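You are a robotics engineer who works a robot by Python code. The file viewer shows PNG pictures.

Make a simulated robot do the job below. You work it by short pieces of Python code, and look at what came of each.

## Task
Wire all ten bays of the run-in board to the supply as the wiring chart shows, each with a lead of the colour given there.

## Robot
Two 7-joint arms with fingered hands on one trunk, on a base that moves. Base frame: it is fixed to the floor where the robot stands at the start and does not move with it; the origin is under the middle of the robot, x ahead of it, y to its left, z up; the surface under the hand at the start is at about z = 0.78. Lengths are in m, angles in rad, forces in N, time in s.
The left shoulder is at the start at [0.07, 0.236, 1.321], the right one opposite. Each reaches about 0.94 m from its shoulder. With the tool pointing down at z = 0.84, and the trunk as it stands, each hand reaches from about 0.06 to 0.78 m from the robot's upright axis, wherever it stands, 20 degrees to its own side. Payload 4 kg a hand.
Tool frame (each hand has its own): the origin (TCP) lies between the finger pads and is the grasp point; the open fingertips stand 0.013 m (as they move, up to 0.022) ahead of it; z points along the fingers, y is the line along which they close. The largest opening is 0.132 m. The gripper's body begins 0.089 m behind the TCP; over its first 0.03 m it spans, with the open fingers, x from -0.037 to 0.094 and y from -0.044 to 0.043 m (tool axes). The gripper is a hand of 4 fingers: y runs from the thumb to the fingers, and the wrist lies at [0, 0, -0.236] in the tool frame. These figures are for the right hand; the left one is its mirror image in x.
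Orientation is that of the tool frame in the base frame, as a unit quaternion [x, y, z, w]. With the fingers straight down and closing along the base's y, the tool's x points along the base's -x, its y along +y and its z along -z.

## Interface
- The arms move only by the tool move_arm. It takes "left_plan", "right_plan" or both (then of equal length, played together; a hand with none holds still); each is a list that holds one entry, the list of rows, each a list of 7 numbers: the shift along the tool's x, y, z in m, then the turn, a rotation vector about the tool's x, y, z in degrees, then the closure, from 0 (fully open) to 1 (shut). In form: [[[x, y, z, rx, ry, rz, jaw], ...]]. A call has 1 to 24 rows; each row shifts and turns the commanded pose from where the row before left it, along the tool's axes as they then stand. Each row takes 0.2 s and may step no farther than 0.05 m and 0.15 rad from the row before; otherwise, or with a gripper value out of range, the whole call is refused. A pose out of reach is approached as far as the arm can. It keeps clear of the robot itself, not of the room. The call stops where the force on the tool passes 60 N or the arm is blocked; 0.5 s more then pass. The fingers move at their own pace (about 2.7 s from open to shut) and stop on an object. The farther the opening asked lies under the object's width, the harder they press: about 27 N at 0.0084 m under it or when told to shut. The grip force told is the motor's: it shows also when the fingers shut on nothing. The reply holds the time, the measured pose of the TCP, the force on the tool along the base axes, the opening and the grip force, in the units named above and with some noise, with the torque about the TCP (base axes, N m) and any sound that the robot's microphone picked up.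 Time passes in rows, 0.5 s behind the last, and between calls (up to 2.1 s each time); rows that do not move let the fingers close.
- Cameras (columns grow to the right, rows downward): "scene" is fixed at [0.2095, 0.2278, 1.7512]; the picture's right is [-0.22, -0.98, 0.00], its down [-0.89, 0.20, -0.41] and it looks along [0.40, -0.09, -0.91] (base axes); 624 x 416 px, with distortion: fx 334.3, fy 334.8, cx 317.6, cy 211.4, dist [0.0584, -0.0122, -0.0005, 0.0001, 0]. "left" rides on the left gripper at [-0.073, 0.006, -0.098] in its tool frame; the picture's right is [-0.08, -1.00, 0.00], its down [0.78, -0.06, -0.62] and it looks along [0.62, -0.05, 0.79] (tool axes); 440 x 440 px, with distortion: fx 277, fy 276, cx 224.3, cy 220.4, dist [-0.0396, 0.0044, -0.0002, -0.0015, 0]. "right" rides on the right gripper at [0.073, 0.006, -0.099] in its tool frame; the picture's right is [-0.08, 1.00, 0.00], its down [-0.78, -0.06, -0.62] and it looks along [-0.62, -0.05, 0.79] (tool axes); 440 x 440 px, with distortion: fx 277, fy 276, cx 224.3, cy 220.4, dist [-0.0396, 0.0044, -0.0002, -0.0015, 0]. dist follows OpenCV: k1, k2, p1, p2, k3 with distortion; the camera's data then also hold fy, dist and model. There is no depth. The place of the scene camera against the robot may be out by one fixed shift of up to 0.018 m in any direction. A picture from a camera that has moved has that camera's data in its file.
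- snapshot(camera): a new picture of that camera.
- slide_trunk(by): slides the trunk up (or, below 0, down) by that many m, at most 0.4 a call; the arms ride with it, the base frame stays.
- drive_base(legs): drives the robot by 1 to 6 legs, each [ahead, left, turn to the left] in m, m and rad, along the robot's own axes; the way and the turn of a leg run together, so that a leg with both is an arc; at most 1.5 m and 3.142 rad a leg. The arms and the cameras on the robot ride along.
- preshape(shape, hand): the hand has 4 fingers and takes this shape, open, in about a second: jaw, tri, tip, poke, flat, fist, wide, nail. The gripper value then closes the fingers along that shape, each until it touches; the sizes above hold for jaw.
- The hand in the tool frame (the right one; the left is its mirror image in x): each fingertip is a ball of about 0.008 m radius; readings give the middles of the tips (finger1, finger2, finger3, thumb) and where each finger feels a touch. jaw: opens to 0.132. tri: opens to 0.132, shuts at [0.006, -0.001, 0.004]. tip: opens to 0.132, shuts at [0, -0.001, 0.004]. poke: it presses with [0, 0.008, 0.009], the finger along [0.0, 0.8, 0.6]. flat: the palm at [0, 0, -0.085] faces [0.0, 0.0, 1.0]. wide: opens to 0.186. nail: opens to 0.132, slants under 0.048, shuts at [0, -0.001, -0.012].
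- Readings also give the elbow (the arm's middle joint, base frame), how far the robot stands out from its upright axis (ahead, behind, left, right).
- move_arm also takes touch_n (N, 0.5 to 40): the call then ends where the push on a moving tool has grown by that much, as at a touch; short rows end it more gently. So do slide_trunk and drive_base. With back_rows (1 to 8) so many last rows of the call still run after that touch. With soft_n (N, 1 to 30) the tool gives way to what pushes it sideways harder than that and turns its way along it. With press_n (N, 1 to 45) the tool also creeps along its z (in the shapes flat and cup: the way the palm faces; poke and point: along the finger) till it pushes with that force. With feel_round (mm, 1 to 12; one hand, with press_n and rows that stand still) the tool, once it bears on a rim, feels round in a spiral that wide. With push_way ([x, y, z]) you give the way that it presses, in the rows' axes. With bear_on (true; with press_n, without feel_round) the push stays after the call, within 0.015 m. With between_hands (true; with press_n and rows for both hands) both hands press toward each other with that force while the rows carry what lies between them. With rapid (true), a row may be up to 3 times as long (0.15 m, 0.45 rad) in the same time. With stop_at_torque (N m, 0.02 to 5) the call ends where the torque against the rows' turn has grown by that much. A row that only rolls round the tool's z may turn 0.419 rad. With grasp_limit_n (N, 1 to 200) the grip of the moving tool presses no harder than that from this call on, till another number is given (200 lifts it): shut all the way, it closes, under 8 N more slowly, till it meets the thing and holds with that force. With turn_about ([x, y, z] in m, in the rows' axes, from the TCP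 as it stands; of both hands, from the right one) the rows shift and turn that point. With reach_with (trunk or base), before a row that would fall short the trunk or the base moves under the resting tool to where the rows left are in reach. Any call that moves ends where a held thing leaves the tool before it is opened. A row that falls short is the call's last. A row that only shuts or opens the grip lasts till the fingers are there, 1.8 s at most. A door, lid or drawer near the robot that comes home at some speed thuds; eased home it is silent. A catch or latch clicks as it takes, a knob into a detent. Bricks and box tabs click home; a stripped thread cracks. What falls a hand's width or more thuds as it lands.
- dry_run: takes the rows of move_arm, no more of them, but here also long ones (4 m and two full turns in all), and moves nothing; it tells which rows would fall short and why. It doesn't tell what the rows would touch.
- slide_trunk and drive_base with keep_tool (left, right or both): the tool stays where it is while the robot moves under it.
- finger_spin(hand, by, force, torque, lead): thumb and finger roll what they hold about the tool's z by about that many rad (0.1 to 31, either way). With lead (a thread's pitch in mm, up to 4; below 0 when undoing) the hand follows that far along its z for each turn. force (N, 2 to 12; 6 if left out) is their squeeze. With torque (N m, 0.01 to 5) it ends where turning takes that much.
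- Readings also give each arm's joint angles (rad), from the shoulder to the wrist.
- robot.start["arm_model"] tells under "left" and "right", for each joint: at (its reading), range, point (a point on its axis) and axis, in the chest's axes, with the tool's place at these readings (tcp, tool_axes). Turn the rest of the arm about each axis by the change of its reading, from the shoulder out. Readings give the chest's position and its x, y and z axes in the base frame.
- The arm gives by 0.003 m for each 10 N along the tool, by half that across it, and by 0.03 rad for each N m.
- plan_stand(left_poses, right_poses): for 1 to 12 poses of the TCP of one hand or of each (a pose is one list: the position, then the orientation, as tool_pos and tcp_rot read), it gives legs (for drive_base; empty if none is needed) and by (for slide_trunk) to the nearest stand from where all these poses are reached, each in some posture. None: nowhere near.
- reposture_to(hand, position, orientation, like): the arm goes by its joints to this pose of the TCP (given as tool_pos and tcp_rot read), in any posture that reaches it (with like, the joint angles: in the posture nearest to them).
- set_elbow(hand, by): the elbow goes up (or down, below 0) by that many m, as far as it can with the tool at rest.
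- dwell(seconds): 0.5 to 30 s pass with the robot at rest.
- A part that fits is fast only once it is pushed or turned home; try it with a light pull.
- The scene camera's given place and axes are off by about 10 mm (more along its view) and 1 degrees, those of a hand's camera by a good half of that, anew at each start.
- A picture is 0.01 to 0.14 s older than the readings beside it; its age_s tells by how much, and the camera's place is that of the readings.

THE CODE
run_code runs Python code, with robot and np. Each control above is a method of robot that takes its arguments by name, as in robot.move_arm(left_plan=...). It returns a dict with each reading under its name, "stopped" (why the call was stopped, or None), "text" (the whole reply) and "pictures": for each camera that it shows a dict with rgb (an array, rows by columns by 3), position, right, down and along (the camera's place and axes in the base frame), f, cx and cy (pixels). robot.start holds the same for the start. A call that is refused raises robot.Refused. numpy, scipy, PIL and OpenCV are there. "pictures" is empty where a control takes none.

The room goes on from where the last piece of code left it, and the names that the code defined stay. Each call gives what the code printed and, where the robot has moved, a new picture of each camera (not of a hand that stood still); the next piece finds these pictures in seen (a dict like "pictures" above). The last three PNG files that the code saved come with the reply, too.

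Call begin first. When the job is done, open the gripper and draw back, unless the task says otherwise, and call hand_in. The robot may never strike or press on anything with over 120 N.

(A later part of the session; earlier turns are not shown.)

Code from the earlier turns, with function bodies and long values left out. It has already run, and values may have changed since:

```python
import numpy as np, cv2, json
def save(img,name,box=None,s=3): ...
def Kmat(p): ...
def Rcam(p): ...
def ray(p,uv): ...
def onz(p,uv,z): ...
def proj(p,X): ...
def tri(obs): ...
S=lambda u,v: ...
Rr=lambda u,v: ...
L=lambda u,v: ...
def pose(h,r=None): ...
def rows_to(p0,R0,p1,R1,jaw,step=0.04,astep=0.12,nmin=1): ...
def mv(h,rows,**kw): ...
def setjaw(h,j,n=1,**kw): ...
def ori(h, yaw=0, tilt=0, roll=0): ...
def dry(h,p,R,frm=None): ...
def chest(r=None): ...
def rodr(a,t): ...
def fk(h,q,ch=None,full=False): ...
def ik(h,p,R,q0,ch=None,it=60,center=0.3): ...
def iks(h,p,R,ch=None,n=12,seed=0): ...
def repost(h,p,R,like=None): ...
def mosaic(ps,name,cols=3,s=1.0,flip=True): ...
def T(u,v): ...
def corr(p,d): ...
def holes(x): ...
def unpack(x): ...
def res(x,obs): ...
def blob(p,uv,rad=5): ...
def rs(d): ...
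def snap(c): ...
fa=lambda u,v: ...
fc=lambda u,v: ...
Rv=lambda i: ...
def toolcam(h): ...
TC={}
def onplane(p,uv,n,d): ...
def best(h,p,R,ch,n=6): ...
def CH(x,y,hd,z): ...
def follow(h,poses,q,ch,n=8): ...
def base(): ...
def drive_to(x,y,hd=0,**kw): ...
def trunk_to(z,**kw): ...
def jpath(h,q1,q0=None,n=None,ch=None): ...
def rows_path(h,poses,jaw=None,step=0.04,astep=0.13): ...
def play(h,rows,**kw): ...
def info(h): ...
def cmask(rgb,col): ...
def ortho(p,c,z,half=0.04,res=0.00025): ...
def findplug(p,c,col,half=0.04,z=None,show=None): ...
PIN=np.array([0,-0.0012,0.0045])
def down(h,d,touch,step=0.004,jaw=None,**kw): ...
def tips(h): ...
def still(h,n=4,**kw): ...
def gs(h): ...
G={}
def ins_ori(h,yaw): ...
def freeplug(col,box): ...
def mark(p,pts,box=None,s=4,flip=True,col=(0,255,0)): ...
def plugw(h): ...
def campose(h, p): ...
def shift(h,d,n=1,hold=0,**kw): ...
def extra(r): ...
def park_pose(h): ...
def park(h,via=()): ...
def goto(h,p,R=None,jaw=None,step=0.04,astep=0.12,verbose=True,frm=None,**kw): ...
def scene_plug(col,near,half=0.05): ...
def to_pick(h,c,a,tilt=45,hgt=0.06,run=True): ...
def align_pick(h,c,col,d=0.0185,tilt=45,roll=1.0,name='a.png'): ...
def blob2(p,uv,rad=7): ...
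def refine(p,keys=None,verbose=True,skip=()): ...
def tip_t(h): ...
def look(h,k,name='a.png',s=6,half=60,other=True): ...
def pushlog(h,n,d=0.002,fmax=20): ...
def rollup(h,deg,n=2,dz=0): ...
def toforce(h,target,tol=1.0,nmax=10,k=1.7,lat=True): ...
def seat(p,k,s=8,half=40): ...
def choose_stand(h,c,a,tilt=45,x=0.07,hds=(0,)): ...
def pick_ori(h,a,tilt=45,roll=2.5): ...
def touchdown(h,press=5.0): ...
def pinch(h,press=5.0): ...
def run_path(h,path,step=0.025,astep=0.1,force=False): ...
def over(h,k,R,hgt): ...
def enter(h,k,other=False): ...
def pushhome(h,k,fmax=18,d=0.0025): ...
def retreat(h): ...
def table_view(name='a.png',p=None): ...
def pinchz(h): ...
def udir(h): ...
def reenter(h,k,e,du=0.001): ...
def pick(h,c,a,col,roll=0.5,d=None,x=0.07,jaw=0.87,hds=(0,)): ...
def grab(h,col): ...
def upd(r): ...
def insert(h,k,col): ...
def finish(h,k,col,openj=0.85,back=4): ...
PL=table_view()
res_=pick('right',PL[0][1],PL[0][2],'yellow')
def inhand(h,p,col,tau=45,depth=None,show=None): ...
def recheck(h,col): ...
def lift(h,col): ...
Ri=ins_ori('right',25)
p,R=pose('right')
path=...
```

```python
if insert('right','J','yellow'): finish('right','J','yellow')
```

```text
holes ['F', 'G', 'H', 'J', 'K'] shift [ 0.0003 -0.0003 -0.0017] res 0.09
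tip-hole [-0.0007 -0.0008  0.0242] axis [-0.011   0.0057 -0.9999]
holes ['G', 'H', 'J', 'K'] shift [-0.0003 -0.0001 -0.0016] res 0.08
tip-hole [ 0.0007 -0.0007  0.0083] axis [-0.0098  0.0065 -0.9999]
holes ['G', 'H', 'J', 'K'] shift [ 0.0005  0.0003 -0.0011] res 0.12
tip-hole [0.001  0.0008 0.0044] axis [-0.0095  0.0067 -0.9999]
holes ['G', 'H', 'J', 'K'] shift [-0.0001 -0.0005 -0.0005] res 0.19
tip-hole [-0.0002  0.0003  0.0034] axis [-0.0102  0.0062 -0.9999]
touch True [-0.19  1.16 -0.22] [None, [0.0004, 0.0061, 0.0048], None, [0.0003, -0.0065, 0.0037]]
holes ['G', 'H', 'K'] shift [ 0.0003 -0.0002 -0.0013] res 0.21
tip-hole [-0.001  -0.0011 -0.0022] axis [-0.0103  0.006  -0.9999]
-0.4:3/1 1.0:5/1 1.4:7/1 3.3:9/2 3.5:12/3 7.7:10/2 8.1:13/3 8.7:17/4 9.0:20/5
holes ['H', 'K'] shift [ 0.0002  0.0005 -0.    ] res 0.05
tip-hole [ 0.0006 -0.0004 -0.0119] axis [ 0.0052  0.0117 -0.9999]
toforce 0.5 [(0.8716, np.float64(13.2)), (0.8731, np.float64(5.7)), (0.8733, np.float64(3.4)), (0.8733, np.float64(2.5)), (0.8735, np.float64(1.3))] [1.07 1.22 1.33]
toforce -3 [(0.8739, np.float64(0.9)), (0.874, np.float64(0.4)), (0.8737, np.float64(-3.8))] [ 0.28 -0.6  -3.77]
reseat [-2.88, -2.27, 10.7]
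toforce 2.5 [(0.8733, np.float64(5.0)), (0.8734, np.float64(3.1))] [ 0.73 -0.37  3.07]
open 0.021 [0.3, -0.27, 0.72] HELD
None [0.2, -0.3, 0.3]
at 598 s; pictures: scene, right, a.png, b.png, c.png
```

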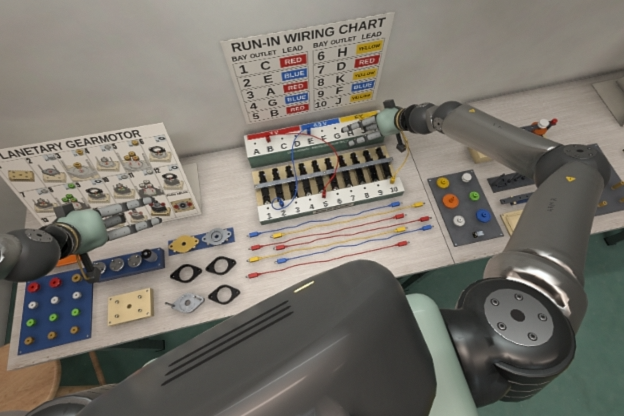

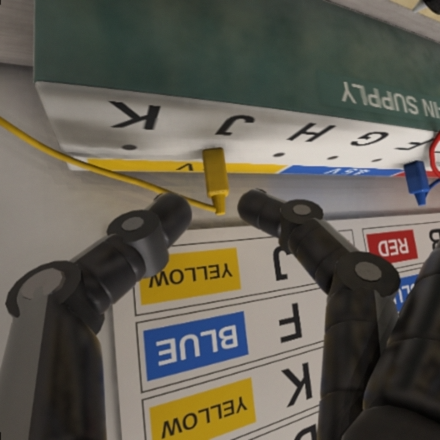

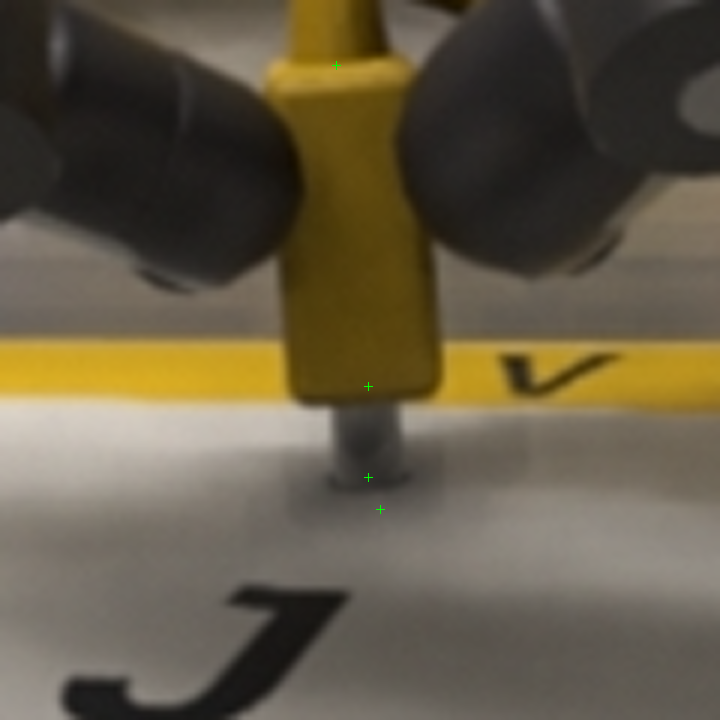

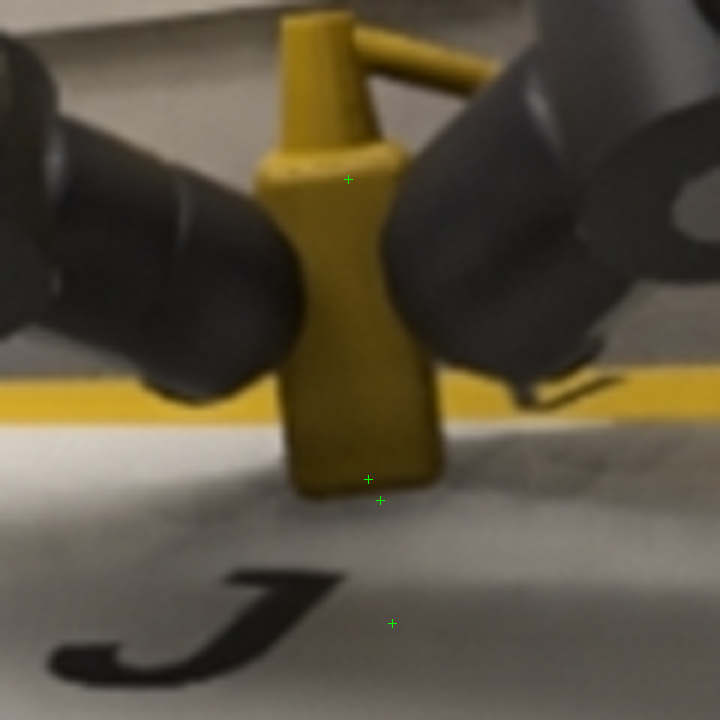

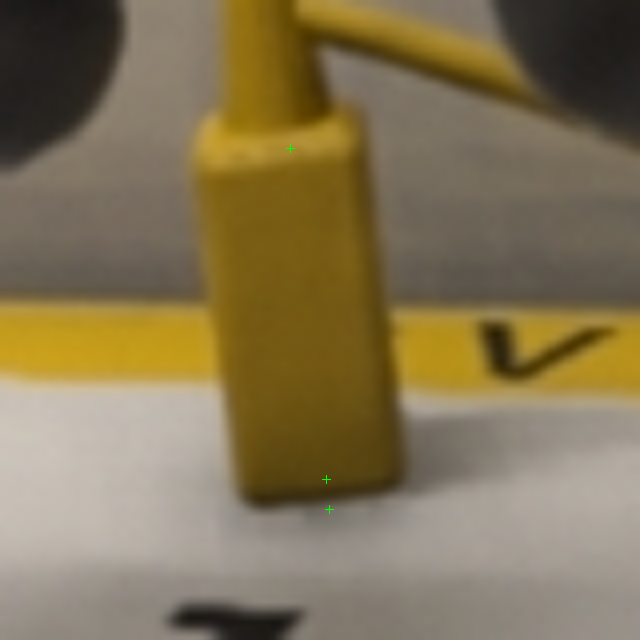

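```python
retreat('right'); drive_to(0.06,0.12)
def board_view(name='b.png'):
    p=snap('scene'); save(p['rgb'],name,(230,100,430,235),6)
PL=table_view(); board_view()
```

```text
right [0.5771, -0.0997, 1.0803] q [1.503, 1.541, -1.436, 2.435, -1.206, -0.421, 0.815] el [0.2162, -0.3231, 1.332] F [-0.3, 0.0, 0.0] w 0.0208 grip 0.0
base [0.054, 0.1159, 0.0] None
0 red [ 0.447 -0.074] [ 0.04 -1.  ]
1 blue [ 0.48  -0.163] [ 0.07 -1.  ]
2 yellow [ 0.491 -0.084] [ 0.05 -1.  ]
3 red [ 0.508 -0.166] [ 0.03 -1.  ]
4 red [ 0.534 -0.094] [ 0.02 -1.  ]
5 yellow [ 0.558 -0.163] [ 0.06 -1.  ]
6 blue [ 0.576 -0.094] [ 0.02 -1.  ]
7 red [0.451 0.373] [0.02 1.  ]
8 blue [0.475 0.286] [0.01 1.  ]
9 yellow [0.496 0.364] [0. 1.]
10 red [0.516 0.283] [0.03 1.  ]
11 red [0.532 0.355] [-0.  1.]
12 yellow [0.554 0.284] [-0.01  1.  ]
13 blue [0.574 0.354] [0.03 1.  ]
at 603 s; pictures: scene, right, left, a.png, b.png
```

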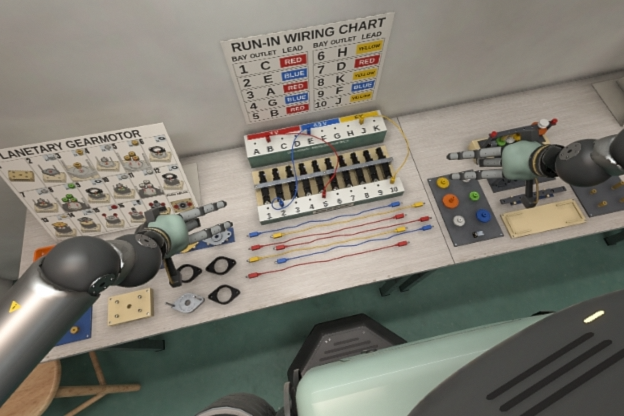

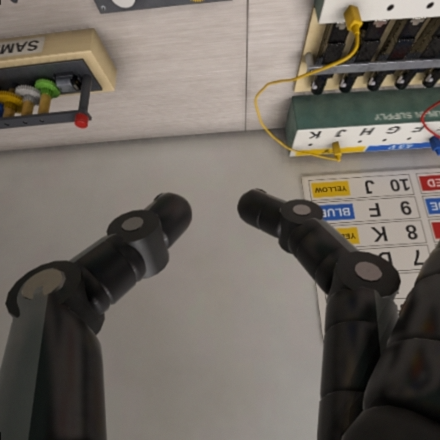

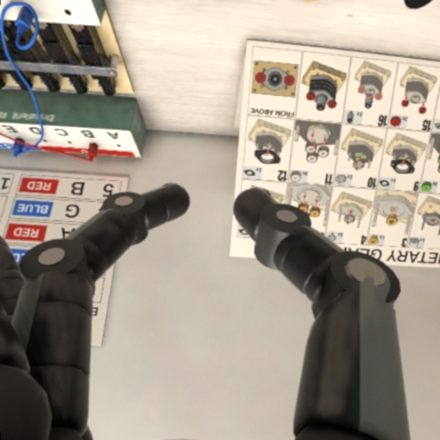

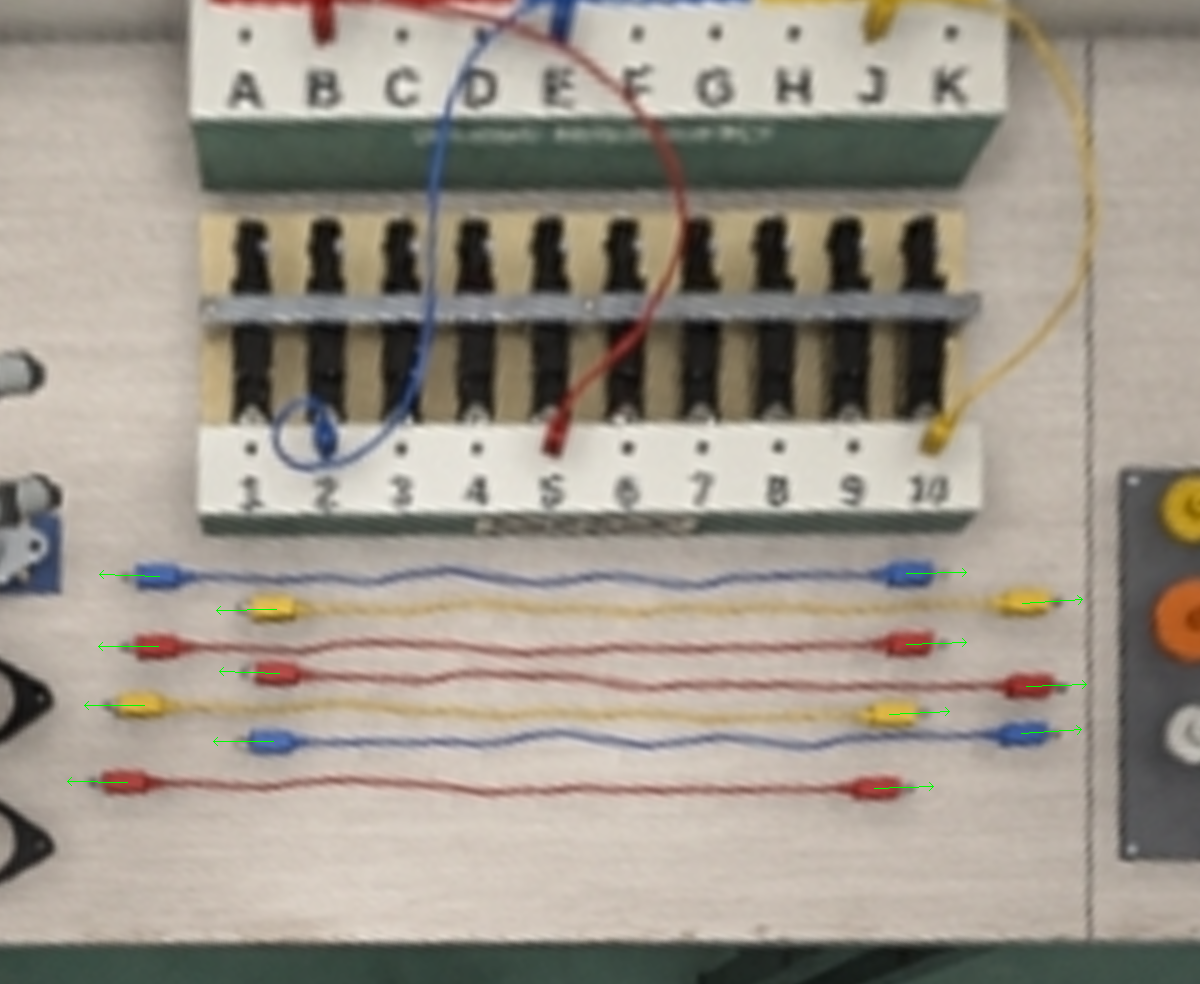

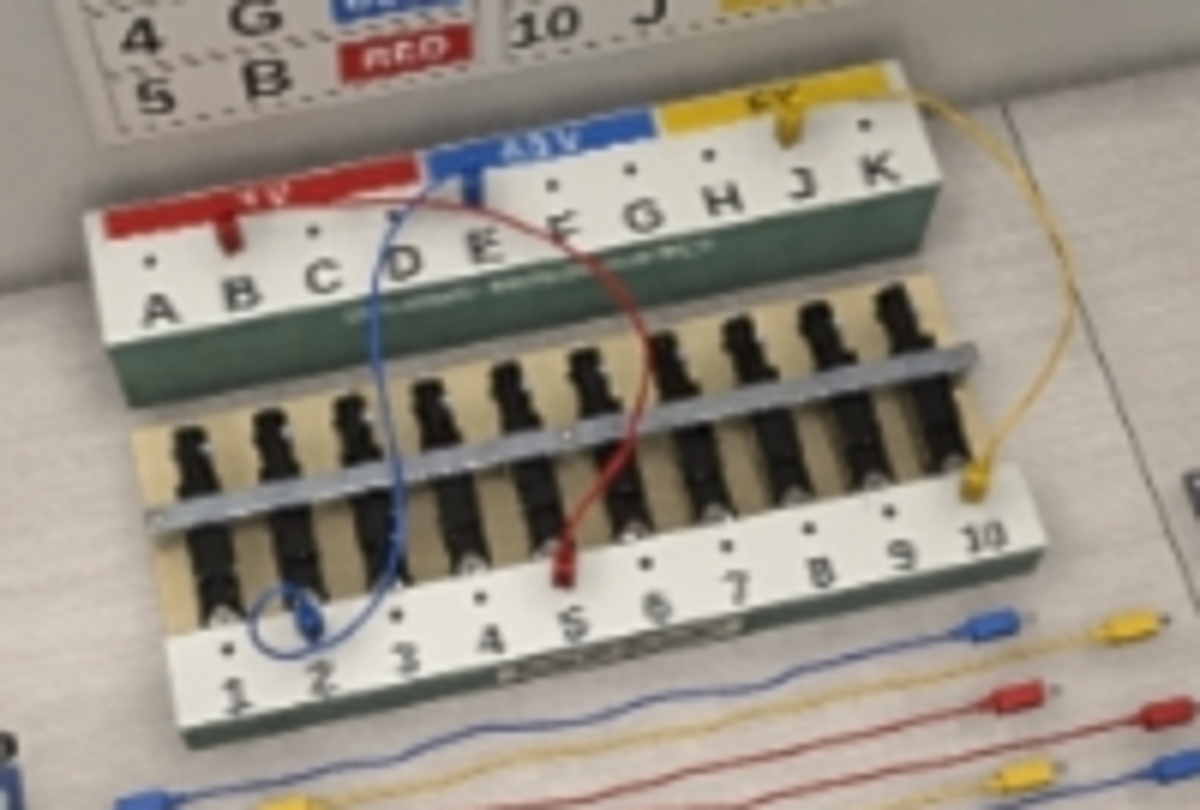

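```python
res_=pick('right',PL[0][1],PL[0][2],'red',roll=1.5)
if res_ and res_[2]<0.793: grab('right','red')
```

```text
[(np.float64(0.1), np.float64(0.426), 0, np.float64(1.92)), (np.float64(0.19), np.float64(0.476), 0, np.float64(1.86)), (np.float64(0.3), np.float64(0.526), 0, np.float64(1.78)), (np.float64(0.42), np.float64(0.576), 0, np.float64(1.66)), (np.float64(0.31), np.float64(0.626), 0, np.float64(1.52)), (np.float64(0.42), np.float64(0.676), 0, np.float64(1.39))]
base [0.0805, 0.6819, -0.021] None
[ 0.2   1.24 -0.61  1.41 -1.   -1.04 -1.77] 0.0 0.47
every row is in reach
[[0.57, 0.27, 1.07], [0.59, 0.23, 1.05], [0.6, 0.19, 1.02], [0.6, 0.14, 0.99], [0.59, 0.09, 0.98], [0.56, 0.04, 0.93], [0.51, -0.01, 0.89], [0.45, -0.06, 0.84]]
right [0.4481, -0.0605, 0.8426] q [1.147, 1.297, -1.869, 1.415, -0.988, -0.785, -1.412] el [0.2449, 0.1115, 1.2705] F [0.9, 0.4, 0.1] w 0.0244 grip 0.0
plug [ 0.4443 -0.0753  0.788 ] [-0.0019 -1.      0.    ] 0.0115
plug [ 0.4453 -0.0752  0.788 ] [-0.0047 -1.      0.    ] 0.0117
plug [ 0.446  -0.0765  0.788 ] [-0.0093 -1.      0.    ] 0.0117 rest [0.0006 0.0001 0.    ]
touch True tips z [0.8228 0.7931 0.7912 0.7934] touch [None, None, None, [-0.006, -0.0192, 0.0147]]
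pinch z 0.792 [0.43, -0.29, 4.9] [-0.01, -0.09, -0.01] [0.8226 0.793  0.791  0.7934]
622.1 [ 0.0232  0.0874 -0.0004 -0.0003  0.0115  0.0051 -0.0228  0.0923 -0.0052  0.0002 -0.0137  0.0041] 4.6 0.0065 [None, [0.0, 0.006, 0.005], [-0.0262, 0.089, -0.0009], [-0.0017, -0.0107, 0.0089]]
z 0.7913 [-0.93, 0.68, 5.27] [0.03, 0.09, 0.0]
625.3 [ 0.0231  0.0776  0.0031 -0.0005  0.0112  0.0051 -0.0228  0.0787  0.0037  0.001  -0.0126  0.0045] 12.1 0.0047 [None, [-0.0002, 0.0065, 0.0049], None, [0.0014, -0.0049, 0.0044]]
inhand front 0.0180 lat -0.0005 slope -0.051 width 0.0114
at 625 s; pictures: scene, right, left, a.png, b.png
```

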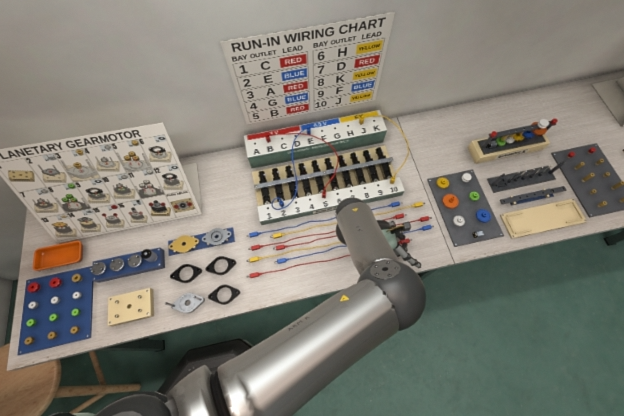

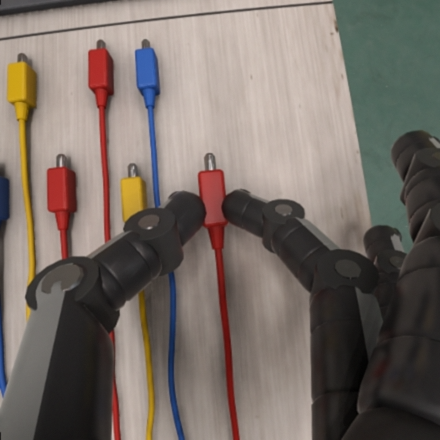

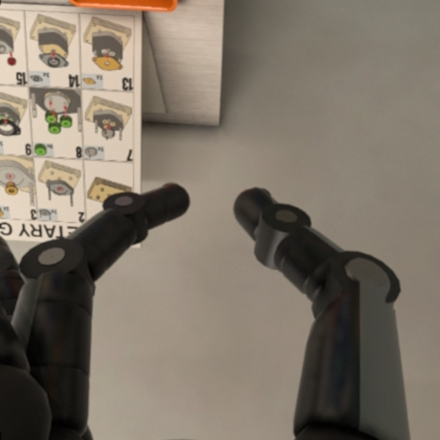

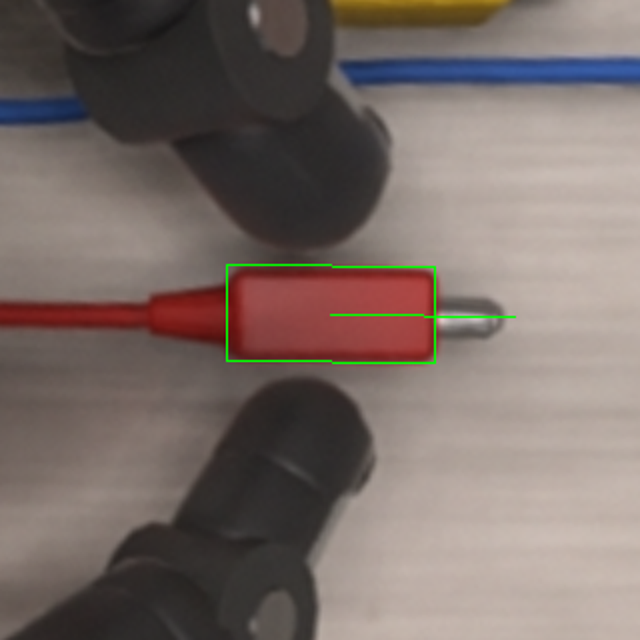

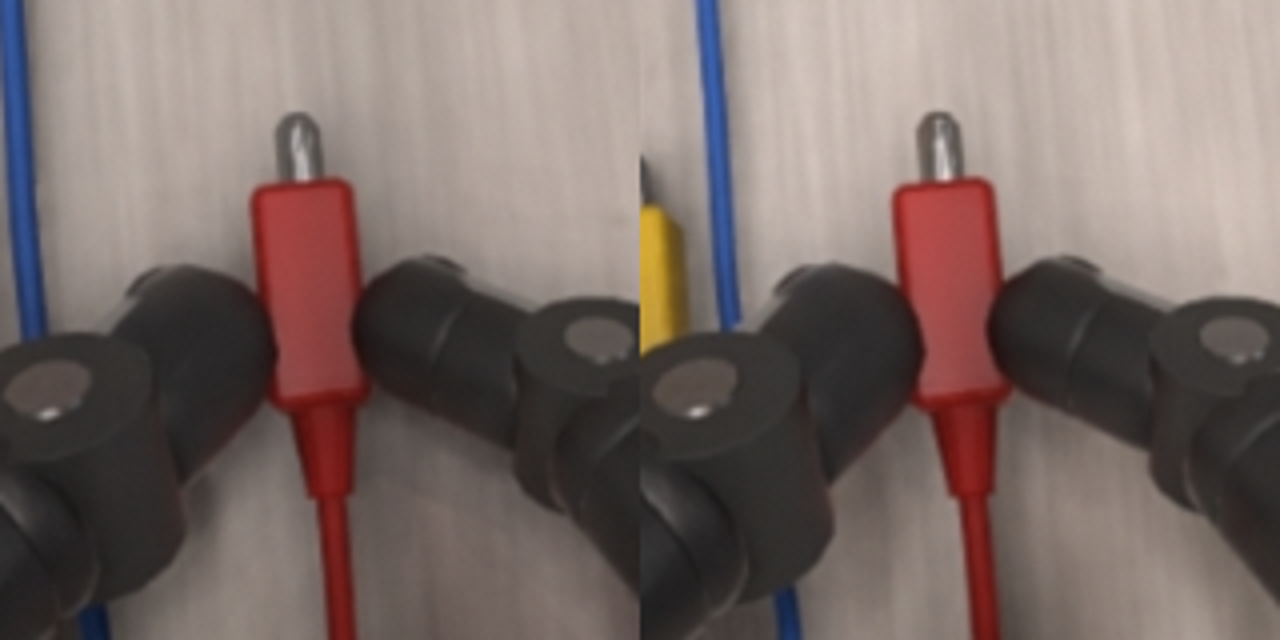

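```python
Ri=ins_ori('right',25); p,R=pose('right')
path=[(p+[0.02,0.03,0.06],R),([0.51,0.03,0.97],ori('right',75,15)),([0.57,0.11,1.0],ori('right',50,-20)),([0.61,0.18,0.97],Ri),(over('right','3',Ri,0.06),Ri),(over('right','3',Ri,0.025),Ri)]
if run_path('right',path):
    recheck('right','red'); e,ps=look('right','3',other=False)
```

```text
right [0.6305, 0.2071, 0.8729] q [1.161, 1.386, -1.895, 1.573, -0.093, 0.178, -0.225] el [0.2147, 0.1004, 1.2884] F [0.0, 0.7, -0.6] w 0.0049 grip 11.9
inhand front 0.0182 lat -0.0006 slope -0.056 width 0.0114
holes ['3', '4'] shift [-0.0008 -0.0007 -0.0006] res 0.11
tip-hole [-0.0002 -0.0008  0.0248] axis [ 0.0026 -0.008  -1.    ]
at 632 s; pictures: scene, right, a.png
```

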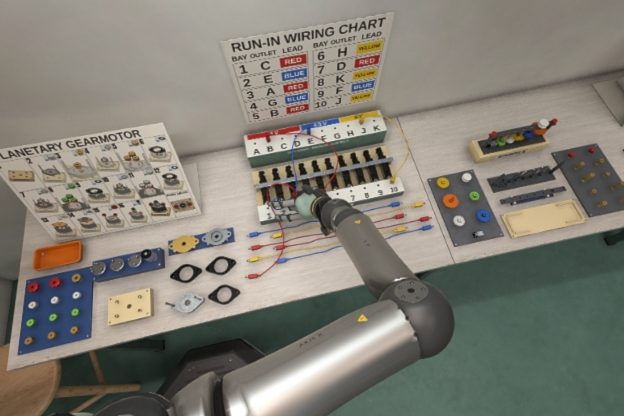

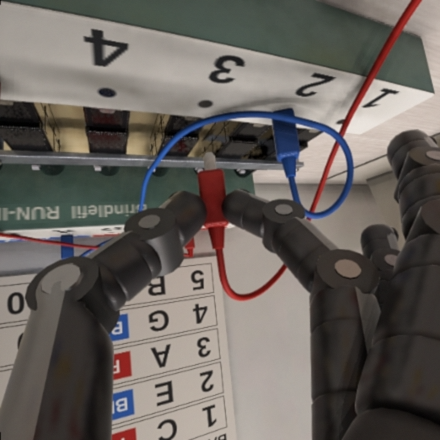

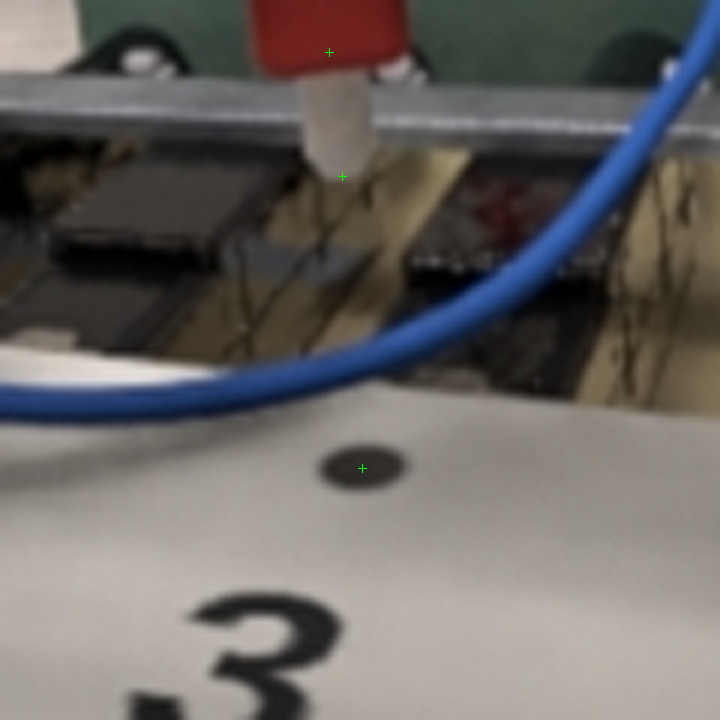

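```python
if insert('right','3','red'): finish('right','3','red')
```

```text
holes ['3', '4'] shift [-0.0008 -0.0007 -0.0006] res 0.11
tip-hole [-0.0002 -0.0008  0.0248] axis [ 0.0026 -0.008  -1.    ]
holes ['3', '4'] shift [-0.0001 -0.0003 -0.0005] res 0.17
tip-hole [0.     0.0014 0.009 ] axis [ 0.0011 -0.0077 -1.    ]
holes ['3', '4'] shift [-0.0006 -0.0011 -0.0006] res 0.12
tip-hole [-0.001  -0.0008  0.0041] axis [ 0.0009 -0.0087 -1.    ]
holes ['3', '4'] shift [-0.0011 -0.0008 -0.0009] res 0.22
tip-hole [-0.0009  0.0003  0.0042] axis [ 0.0003 -0.0086 -1.    ]
holes ['3', '4'] shift [-0.001  -0.0013 -0.0007] res 0.29
tip-hole [ 0.    -0.     0.004] axis [-0.0002 -0.0095 -1.    ]
touch True [-0.77  0.34  0.94] [None, [0.0007, 0.0055, 0.0055], None, [-0.0004, -0.0059, 0.0037]]
no holes seen
tip-hole [ 0.0023  0.0012 -0.0024] axis [ 0.001  -0.0069 -1.    ]
-0.6:3/1 0.2:5/1 1.3:8/2 3.4:11/3 6.8:9/2 7.3:11/3 8.3:16/5 8.7:21/7
holes ['1', '4'] shift [-0.0011 -0.     -0.0013] res 0.09
tip-hole [ 0.0007 -0.0006 -0.0115] axis [ 0.0148 -0.0044 -0.9999]
toforce 0.5 [(0.8367, np.float64(12.6)), (0.8374, np.float64(3.1)), (0.8375, np.float64(2.2)), (0.8378, np.float64(0.3))] [-0.55 -0.19  0.29]
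toforce -3 [(0.8379, np.float64(0.4)), (0.8381, np.float64(-2.6))] [-0.01 -0.15 -2.6 ]
reseat [-1.62, -1.55, 11.89]
toforce 2.5 [(0.8371, np.float64(5.8)), (0.8372, np.float64(3.0))] [0.37 0.06 2.99]
open 0.0204 [-0.02, 0.19, 0.81] HELD
None [-0.6, -0.1, -0.6]
at 663 s; pictures: scene, right, a.png, b.png, c.png
```

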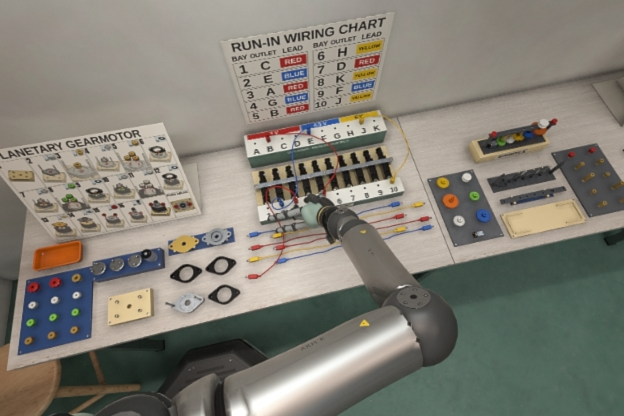

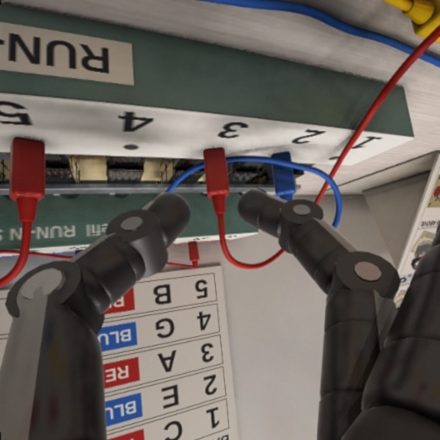

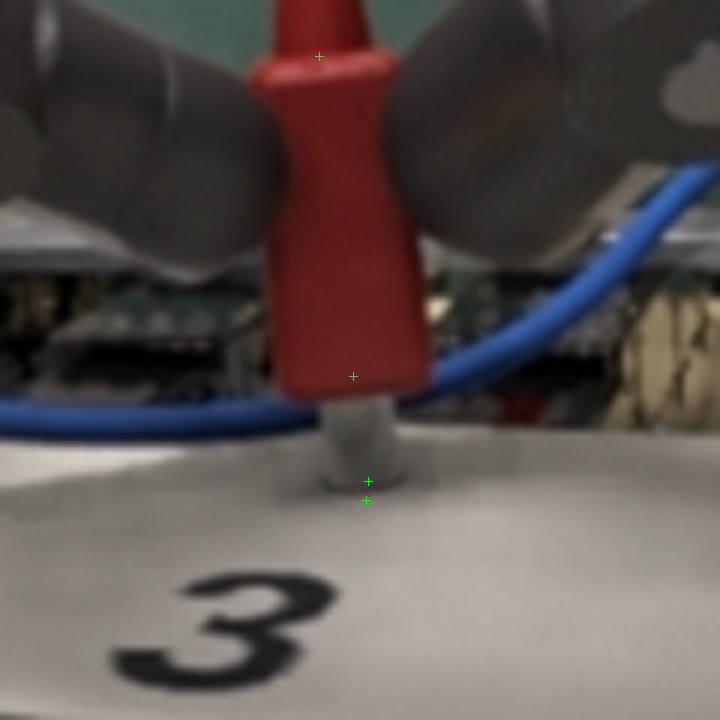

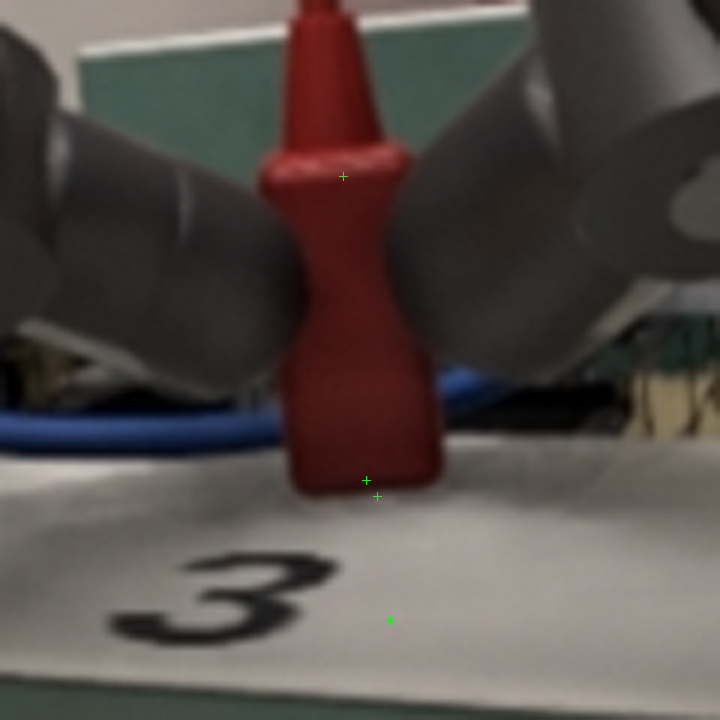

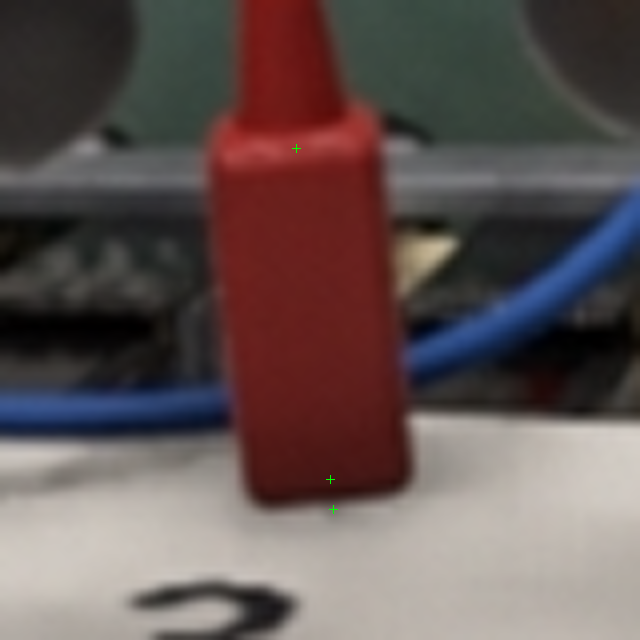

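```python
retreat('right'); drive_to(0.06,0.12); PL=table_view()
```

```text
right [0.5448, 0.313, 1.0799] q [1.386, 1.52, -1.318, 2.438, -1.223, -0.429, 0.836] el [0.1824, 0.0994, 1.3289] F [1.0, -0.4, 0.4] w 0.0204 grip 0.0
base [0.0665, 0.1118, 0.001] None
0 blue [ 0.48  -0.163] [ 0.07 -1.  ]
1 yellow [ 0.491 -0.084] [ 0.06 -1.  ]
2 red [ 0.508 -0.166] [ 0.04 -1.  ]
3 red [ 0.534 -0.094] [ 0.02 -1.  ]
4 yellow [ 0.558 -0.164] [ 0.06 -1.  ]
5 blue [ 0.576 -0.094] [ 0.01 -1.  ]
6 red [0.447 0.375] [0.16 0.99]
7 blue [0.475 0.284] [-0.05  1.  ]
8 yellow [0.496 0.364] [-0.  1.]
9 red [0.516 0.282] [0.02 1.  ]
10 red [0.532 0.355] [-0.  1.]
11 yellow [0.554 0.285] [-0.  1.]
12 blue [0.574 0.354] [0.04 1.  ]
at 669 s; pictures: scene, right, left, a.png
```

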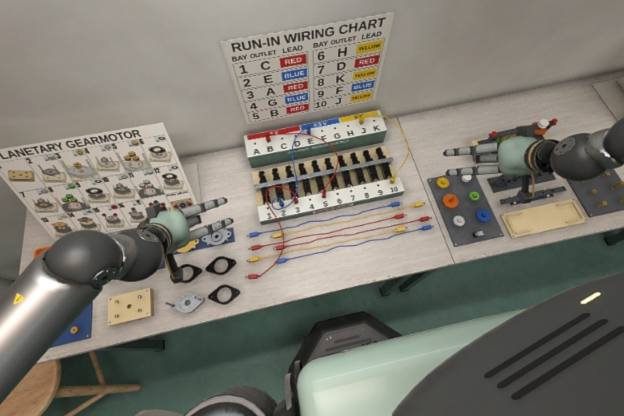

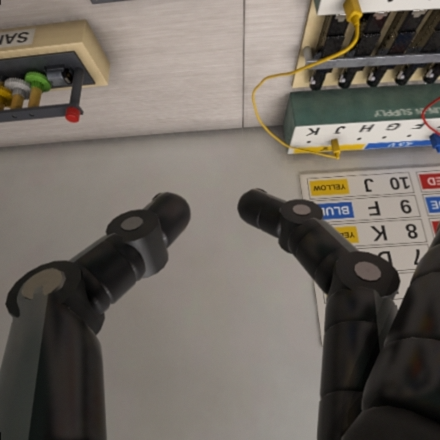

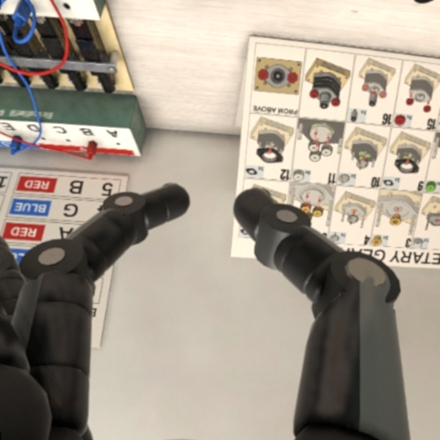

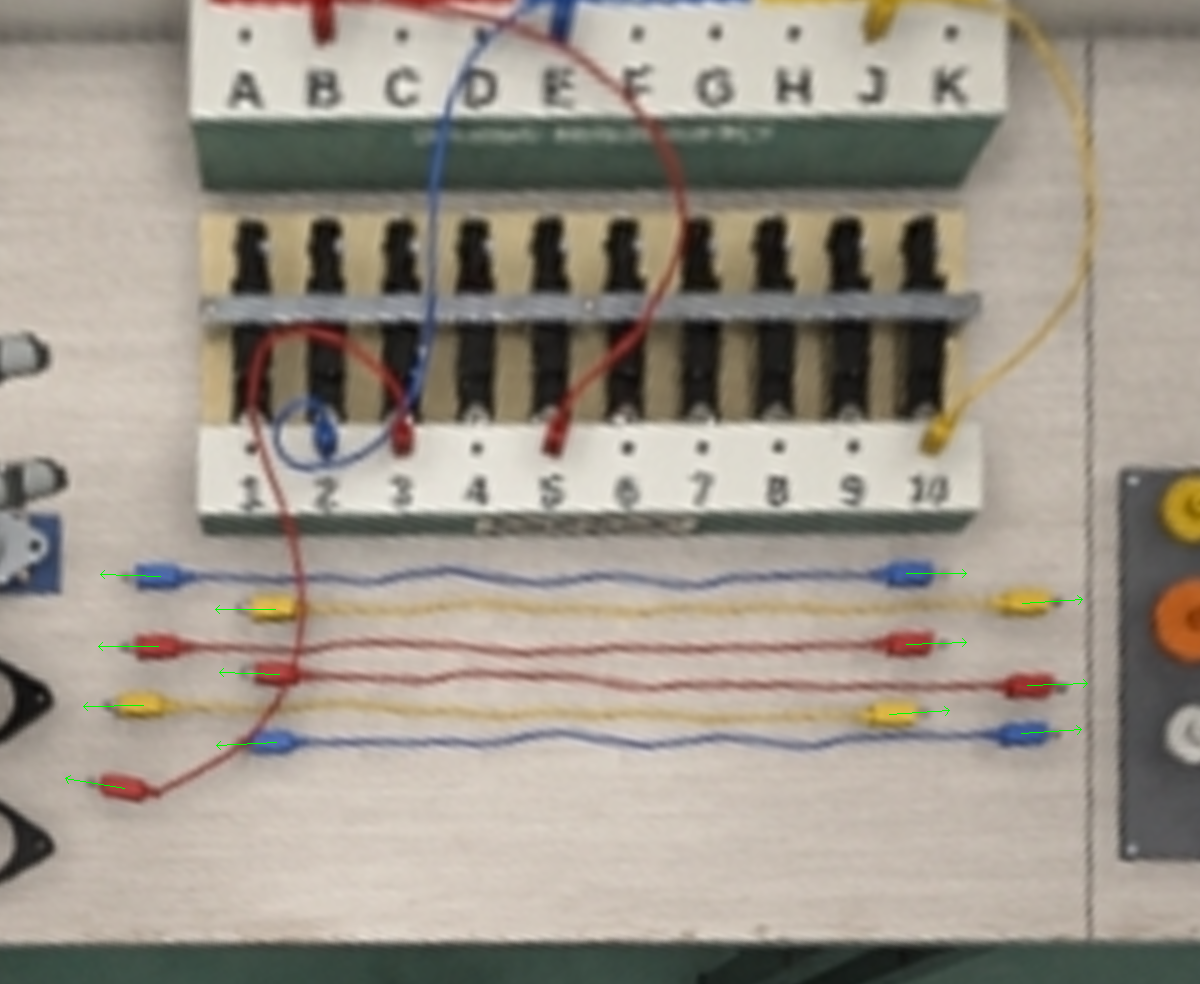

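```python
res_=pick('left',PL[6][1],PL[6][2],'red',roll=1.5)
if res_ and res_[2]<0.793: grab('left','red')
```

```text
[(np.float64(0.19), np.float64(-0.125), 0, np.float64(1.97)), (np.float64(0.3), np.float64(-0.175), 0, np.float64(1.9)), (np.float64(0.43), np.float64(-0.225), 0, np.float64(1.81)), (np.float64(0.34), np.float64(-0.275), 0, np.float64(1.7)), (np.float64(0.44), np.float64(-0.325), 0, np.float64(1.59)), (np.float64(0.6), np.float64(-0.375), 0, np.float64(1.48))]
base [0.0666, -0.3718, 0.002] None
[ 0.18  1.34 -0.74  1.47 -0.82 -0.95 -1.86] 0.0 0.65
every row is in reach
[[0.56, 0.02, 1.06], [0.58, 0.06, 1.04], [0.59, 0.1, 1.01], [0.59, 0.14, 0.98], [0.57, 0.2, 0.98], [0.55, 0.25, 0.93], [0.5, 0.3, 0.89], [0.44, 0.36, 0.84]]
left [0.444, 0.3613, 0.8408] q [1.121, 1.363, -1.901, 1.484, -0.803, -0.817, -1.58] el [0.2247, 0.1945, 1.282] F [-0.8, -1.1, -0.2] w 0.0244 grip 0.1
plug [0.447 0.38  0.788] [0.1464 0.9892 0.    ] 0.0116
plug [0.4471 0.3815 0.788 ] [0.1451 0.9894 0.    ] 0.0117
plug [0.4465 0.3819 0.788 ] [0.1463 0.9892 0.    ] 0.0117 rest [0.0012 0.0008 0.    ]
touch True tips z [0.8216 0.7915 0.7896 0.7916] touch None
pinch z 0.7917 [-0.46, 1.36, 4.72] [0.05, -0.09, -0.03] [0.8212 0.7912 0.7891 0.7914]
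687.6 [-0.0223  0.0832  0.001   0.0001  0.0112  0.0045  0.0226  0.0942 -0.0051  0.     -0.0149  0.0035] 5.1 0.0081 [None, [-0.0004, 0.0048, 0.0056], [0.0254, 0.0892, -0.0018], [0.0035, -0.0126, 0.0096]]
z 0.7921 [0.22, -0.35, 5.3] [0.05, -0.01, -0.03]
691.1 [-0.0228  0.0782  0.0036 -0.0003  0.0098  0.0043  0.0228  0.086  -0.0005 -0.0005 -0.0134  0.0027] 12.1 0.0073 [None, [0.001, 0.0052, 0.0045], None, [0.0002, -0.0069, 0.004]]
inhand front 0.0190 lat -0.0007 slope -0.063 width 0.0113
at 691 s; pictures: scene, right, left, a.png, b.png
```

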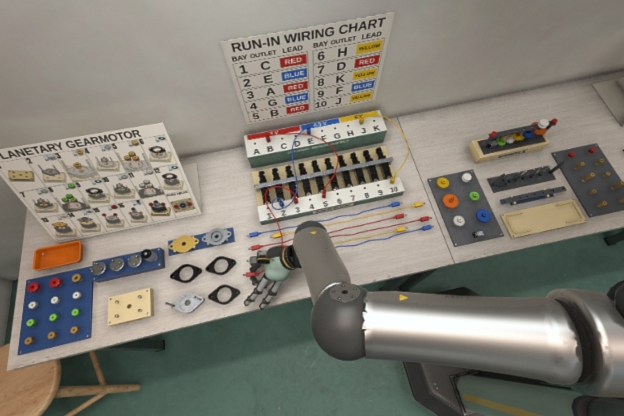

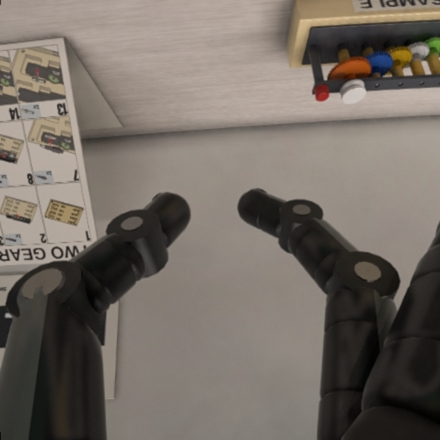

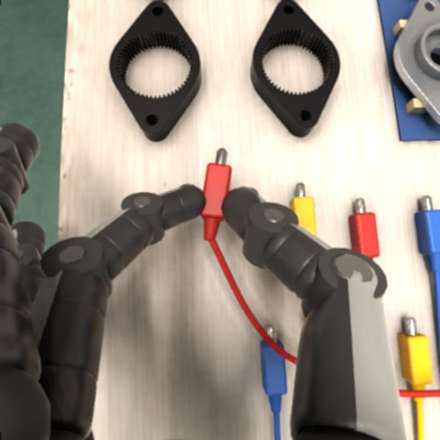

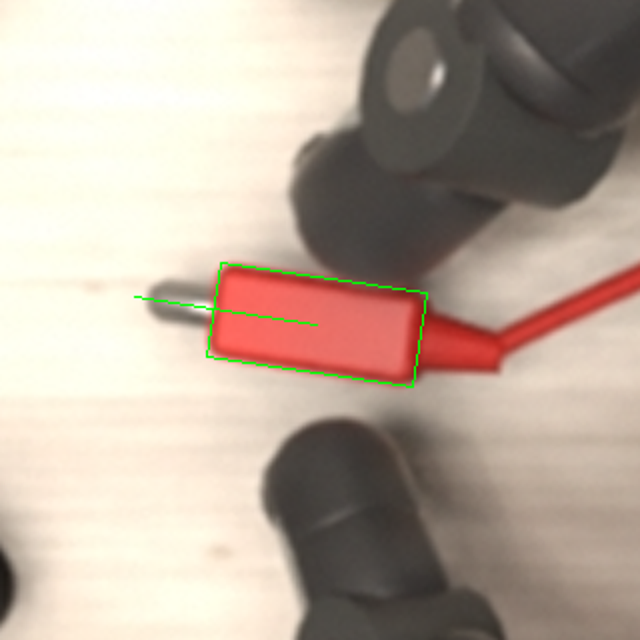

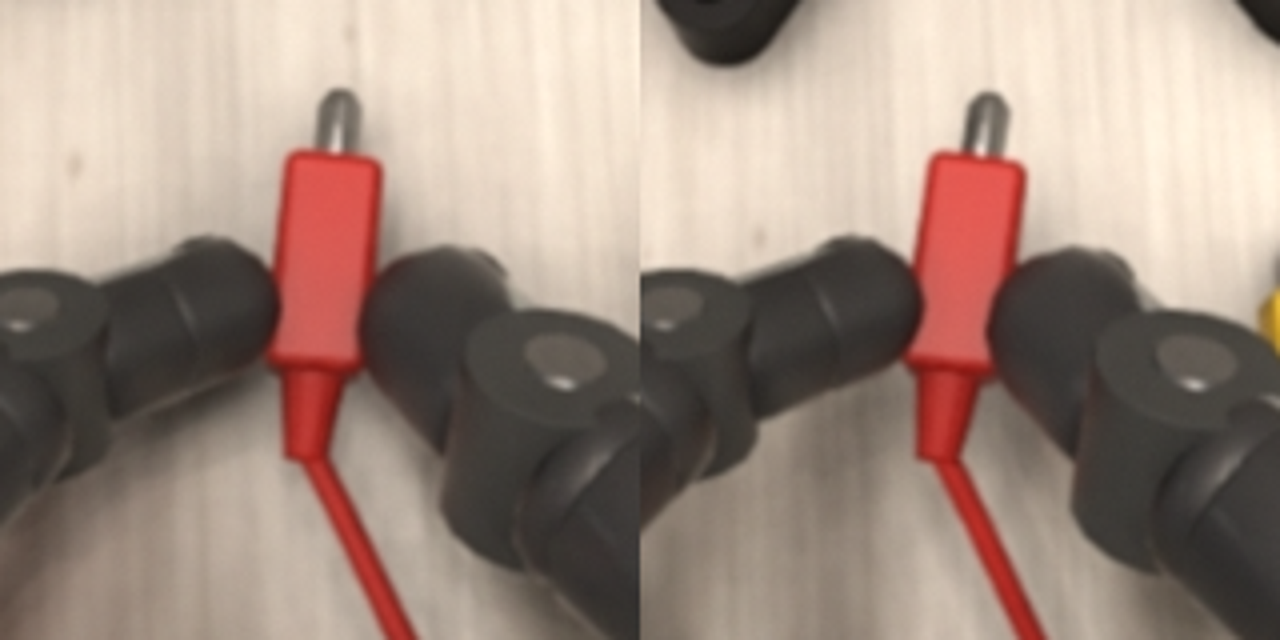

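```python
Ri=ins_ori('left',-25); p,R=pose('left')
path=[(p+[0.01,-0.01,0.07],R),([0.50,0.33,0.98],ori('left',-75,15)),([0.56,0.28,1.04],ori('left',-50,-20)),([0.61,0.26,1.07],Ri)]
if run_path('left',path):
    drive_to(0.07,-0.03,keep_tool='left')
    if run_path('left',[([0.68,0.33,1.06],Ri),([0.78,0.32,1.02],Ri),(over('left','A',Ri,0.06),Ri),(over('left','A',Ri,0.025),Ri)]):
        recheck('left','red'); e,ps=look('left','A',other=False)
```

```text
left [0.6092, 0.26, 1.0696] q [1.693, 1.59, -1.801, 1.288, -0.846, 0.553, -0.522] el [0.1621, 0.2088, 1.3288] F [0.2, -0.3, 0.4] w 0.0074 grip 12.0
base [0.0704, -0.0349, 0.003] None
left [0.8465, 0.3008, 0.9083] q [1.286, 0.827, -1.768, 1.091, -0.339, 0.155, -0.052] el [0.3902, 0.4377, 1.2555] F [0.1, 0.2, 0.8] w 0.0074 grip 11.9
inhand front 0.0192 lat -0.0006 slope -0.048 width 0.0110
holes ['A', 'C', 'D'] shift [-0.0002 -0.0007  0.0005] res 0.25
tip-hole [ 0.0008 -0.      0.0225] axis [-0.0061 -0.013  -0.9999]
at 710 s; pictures: scene, right, left, a.png
```

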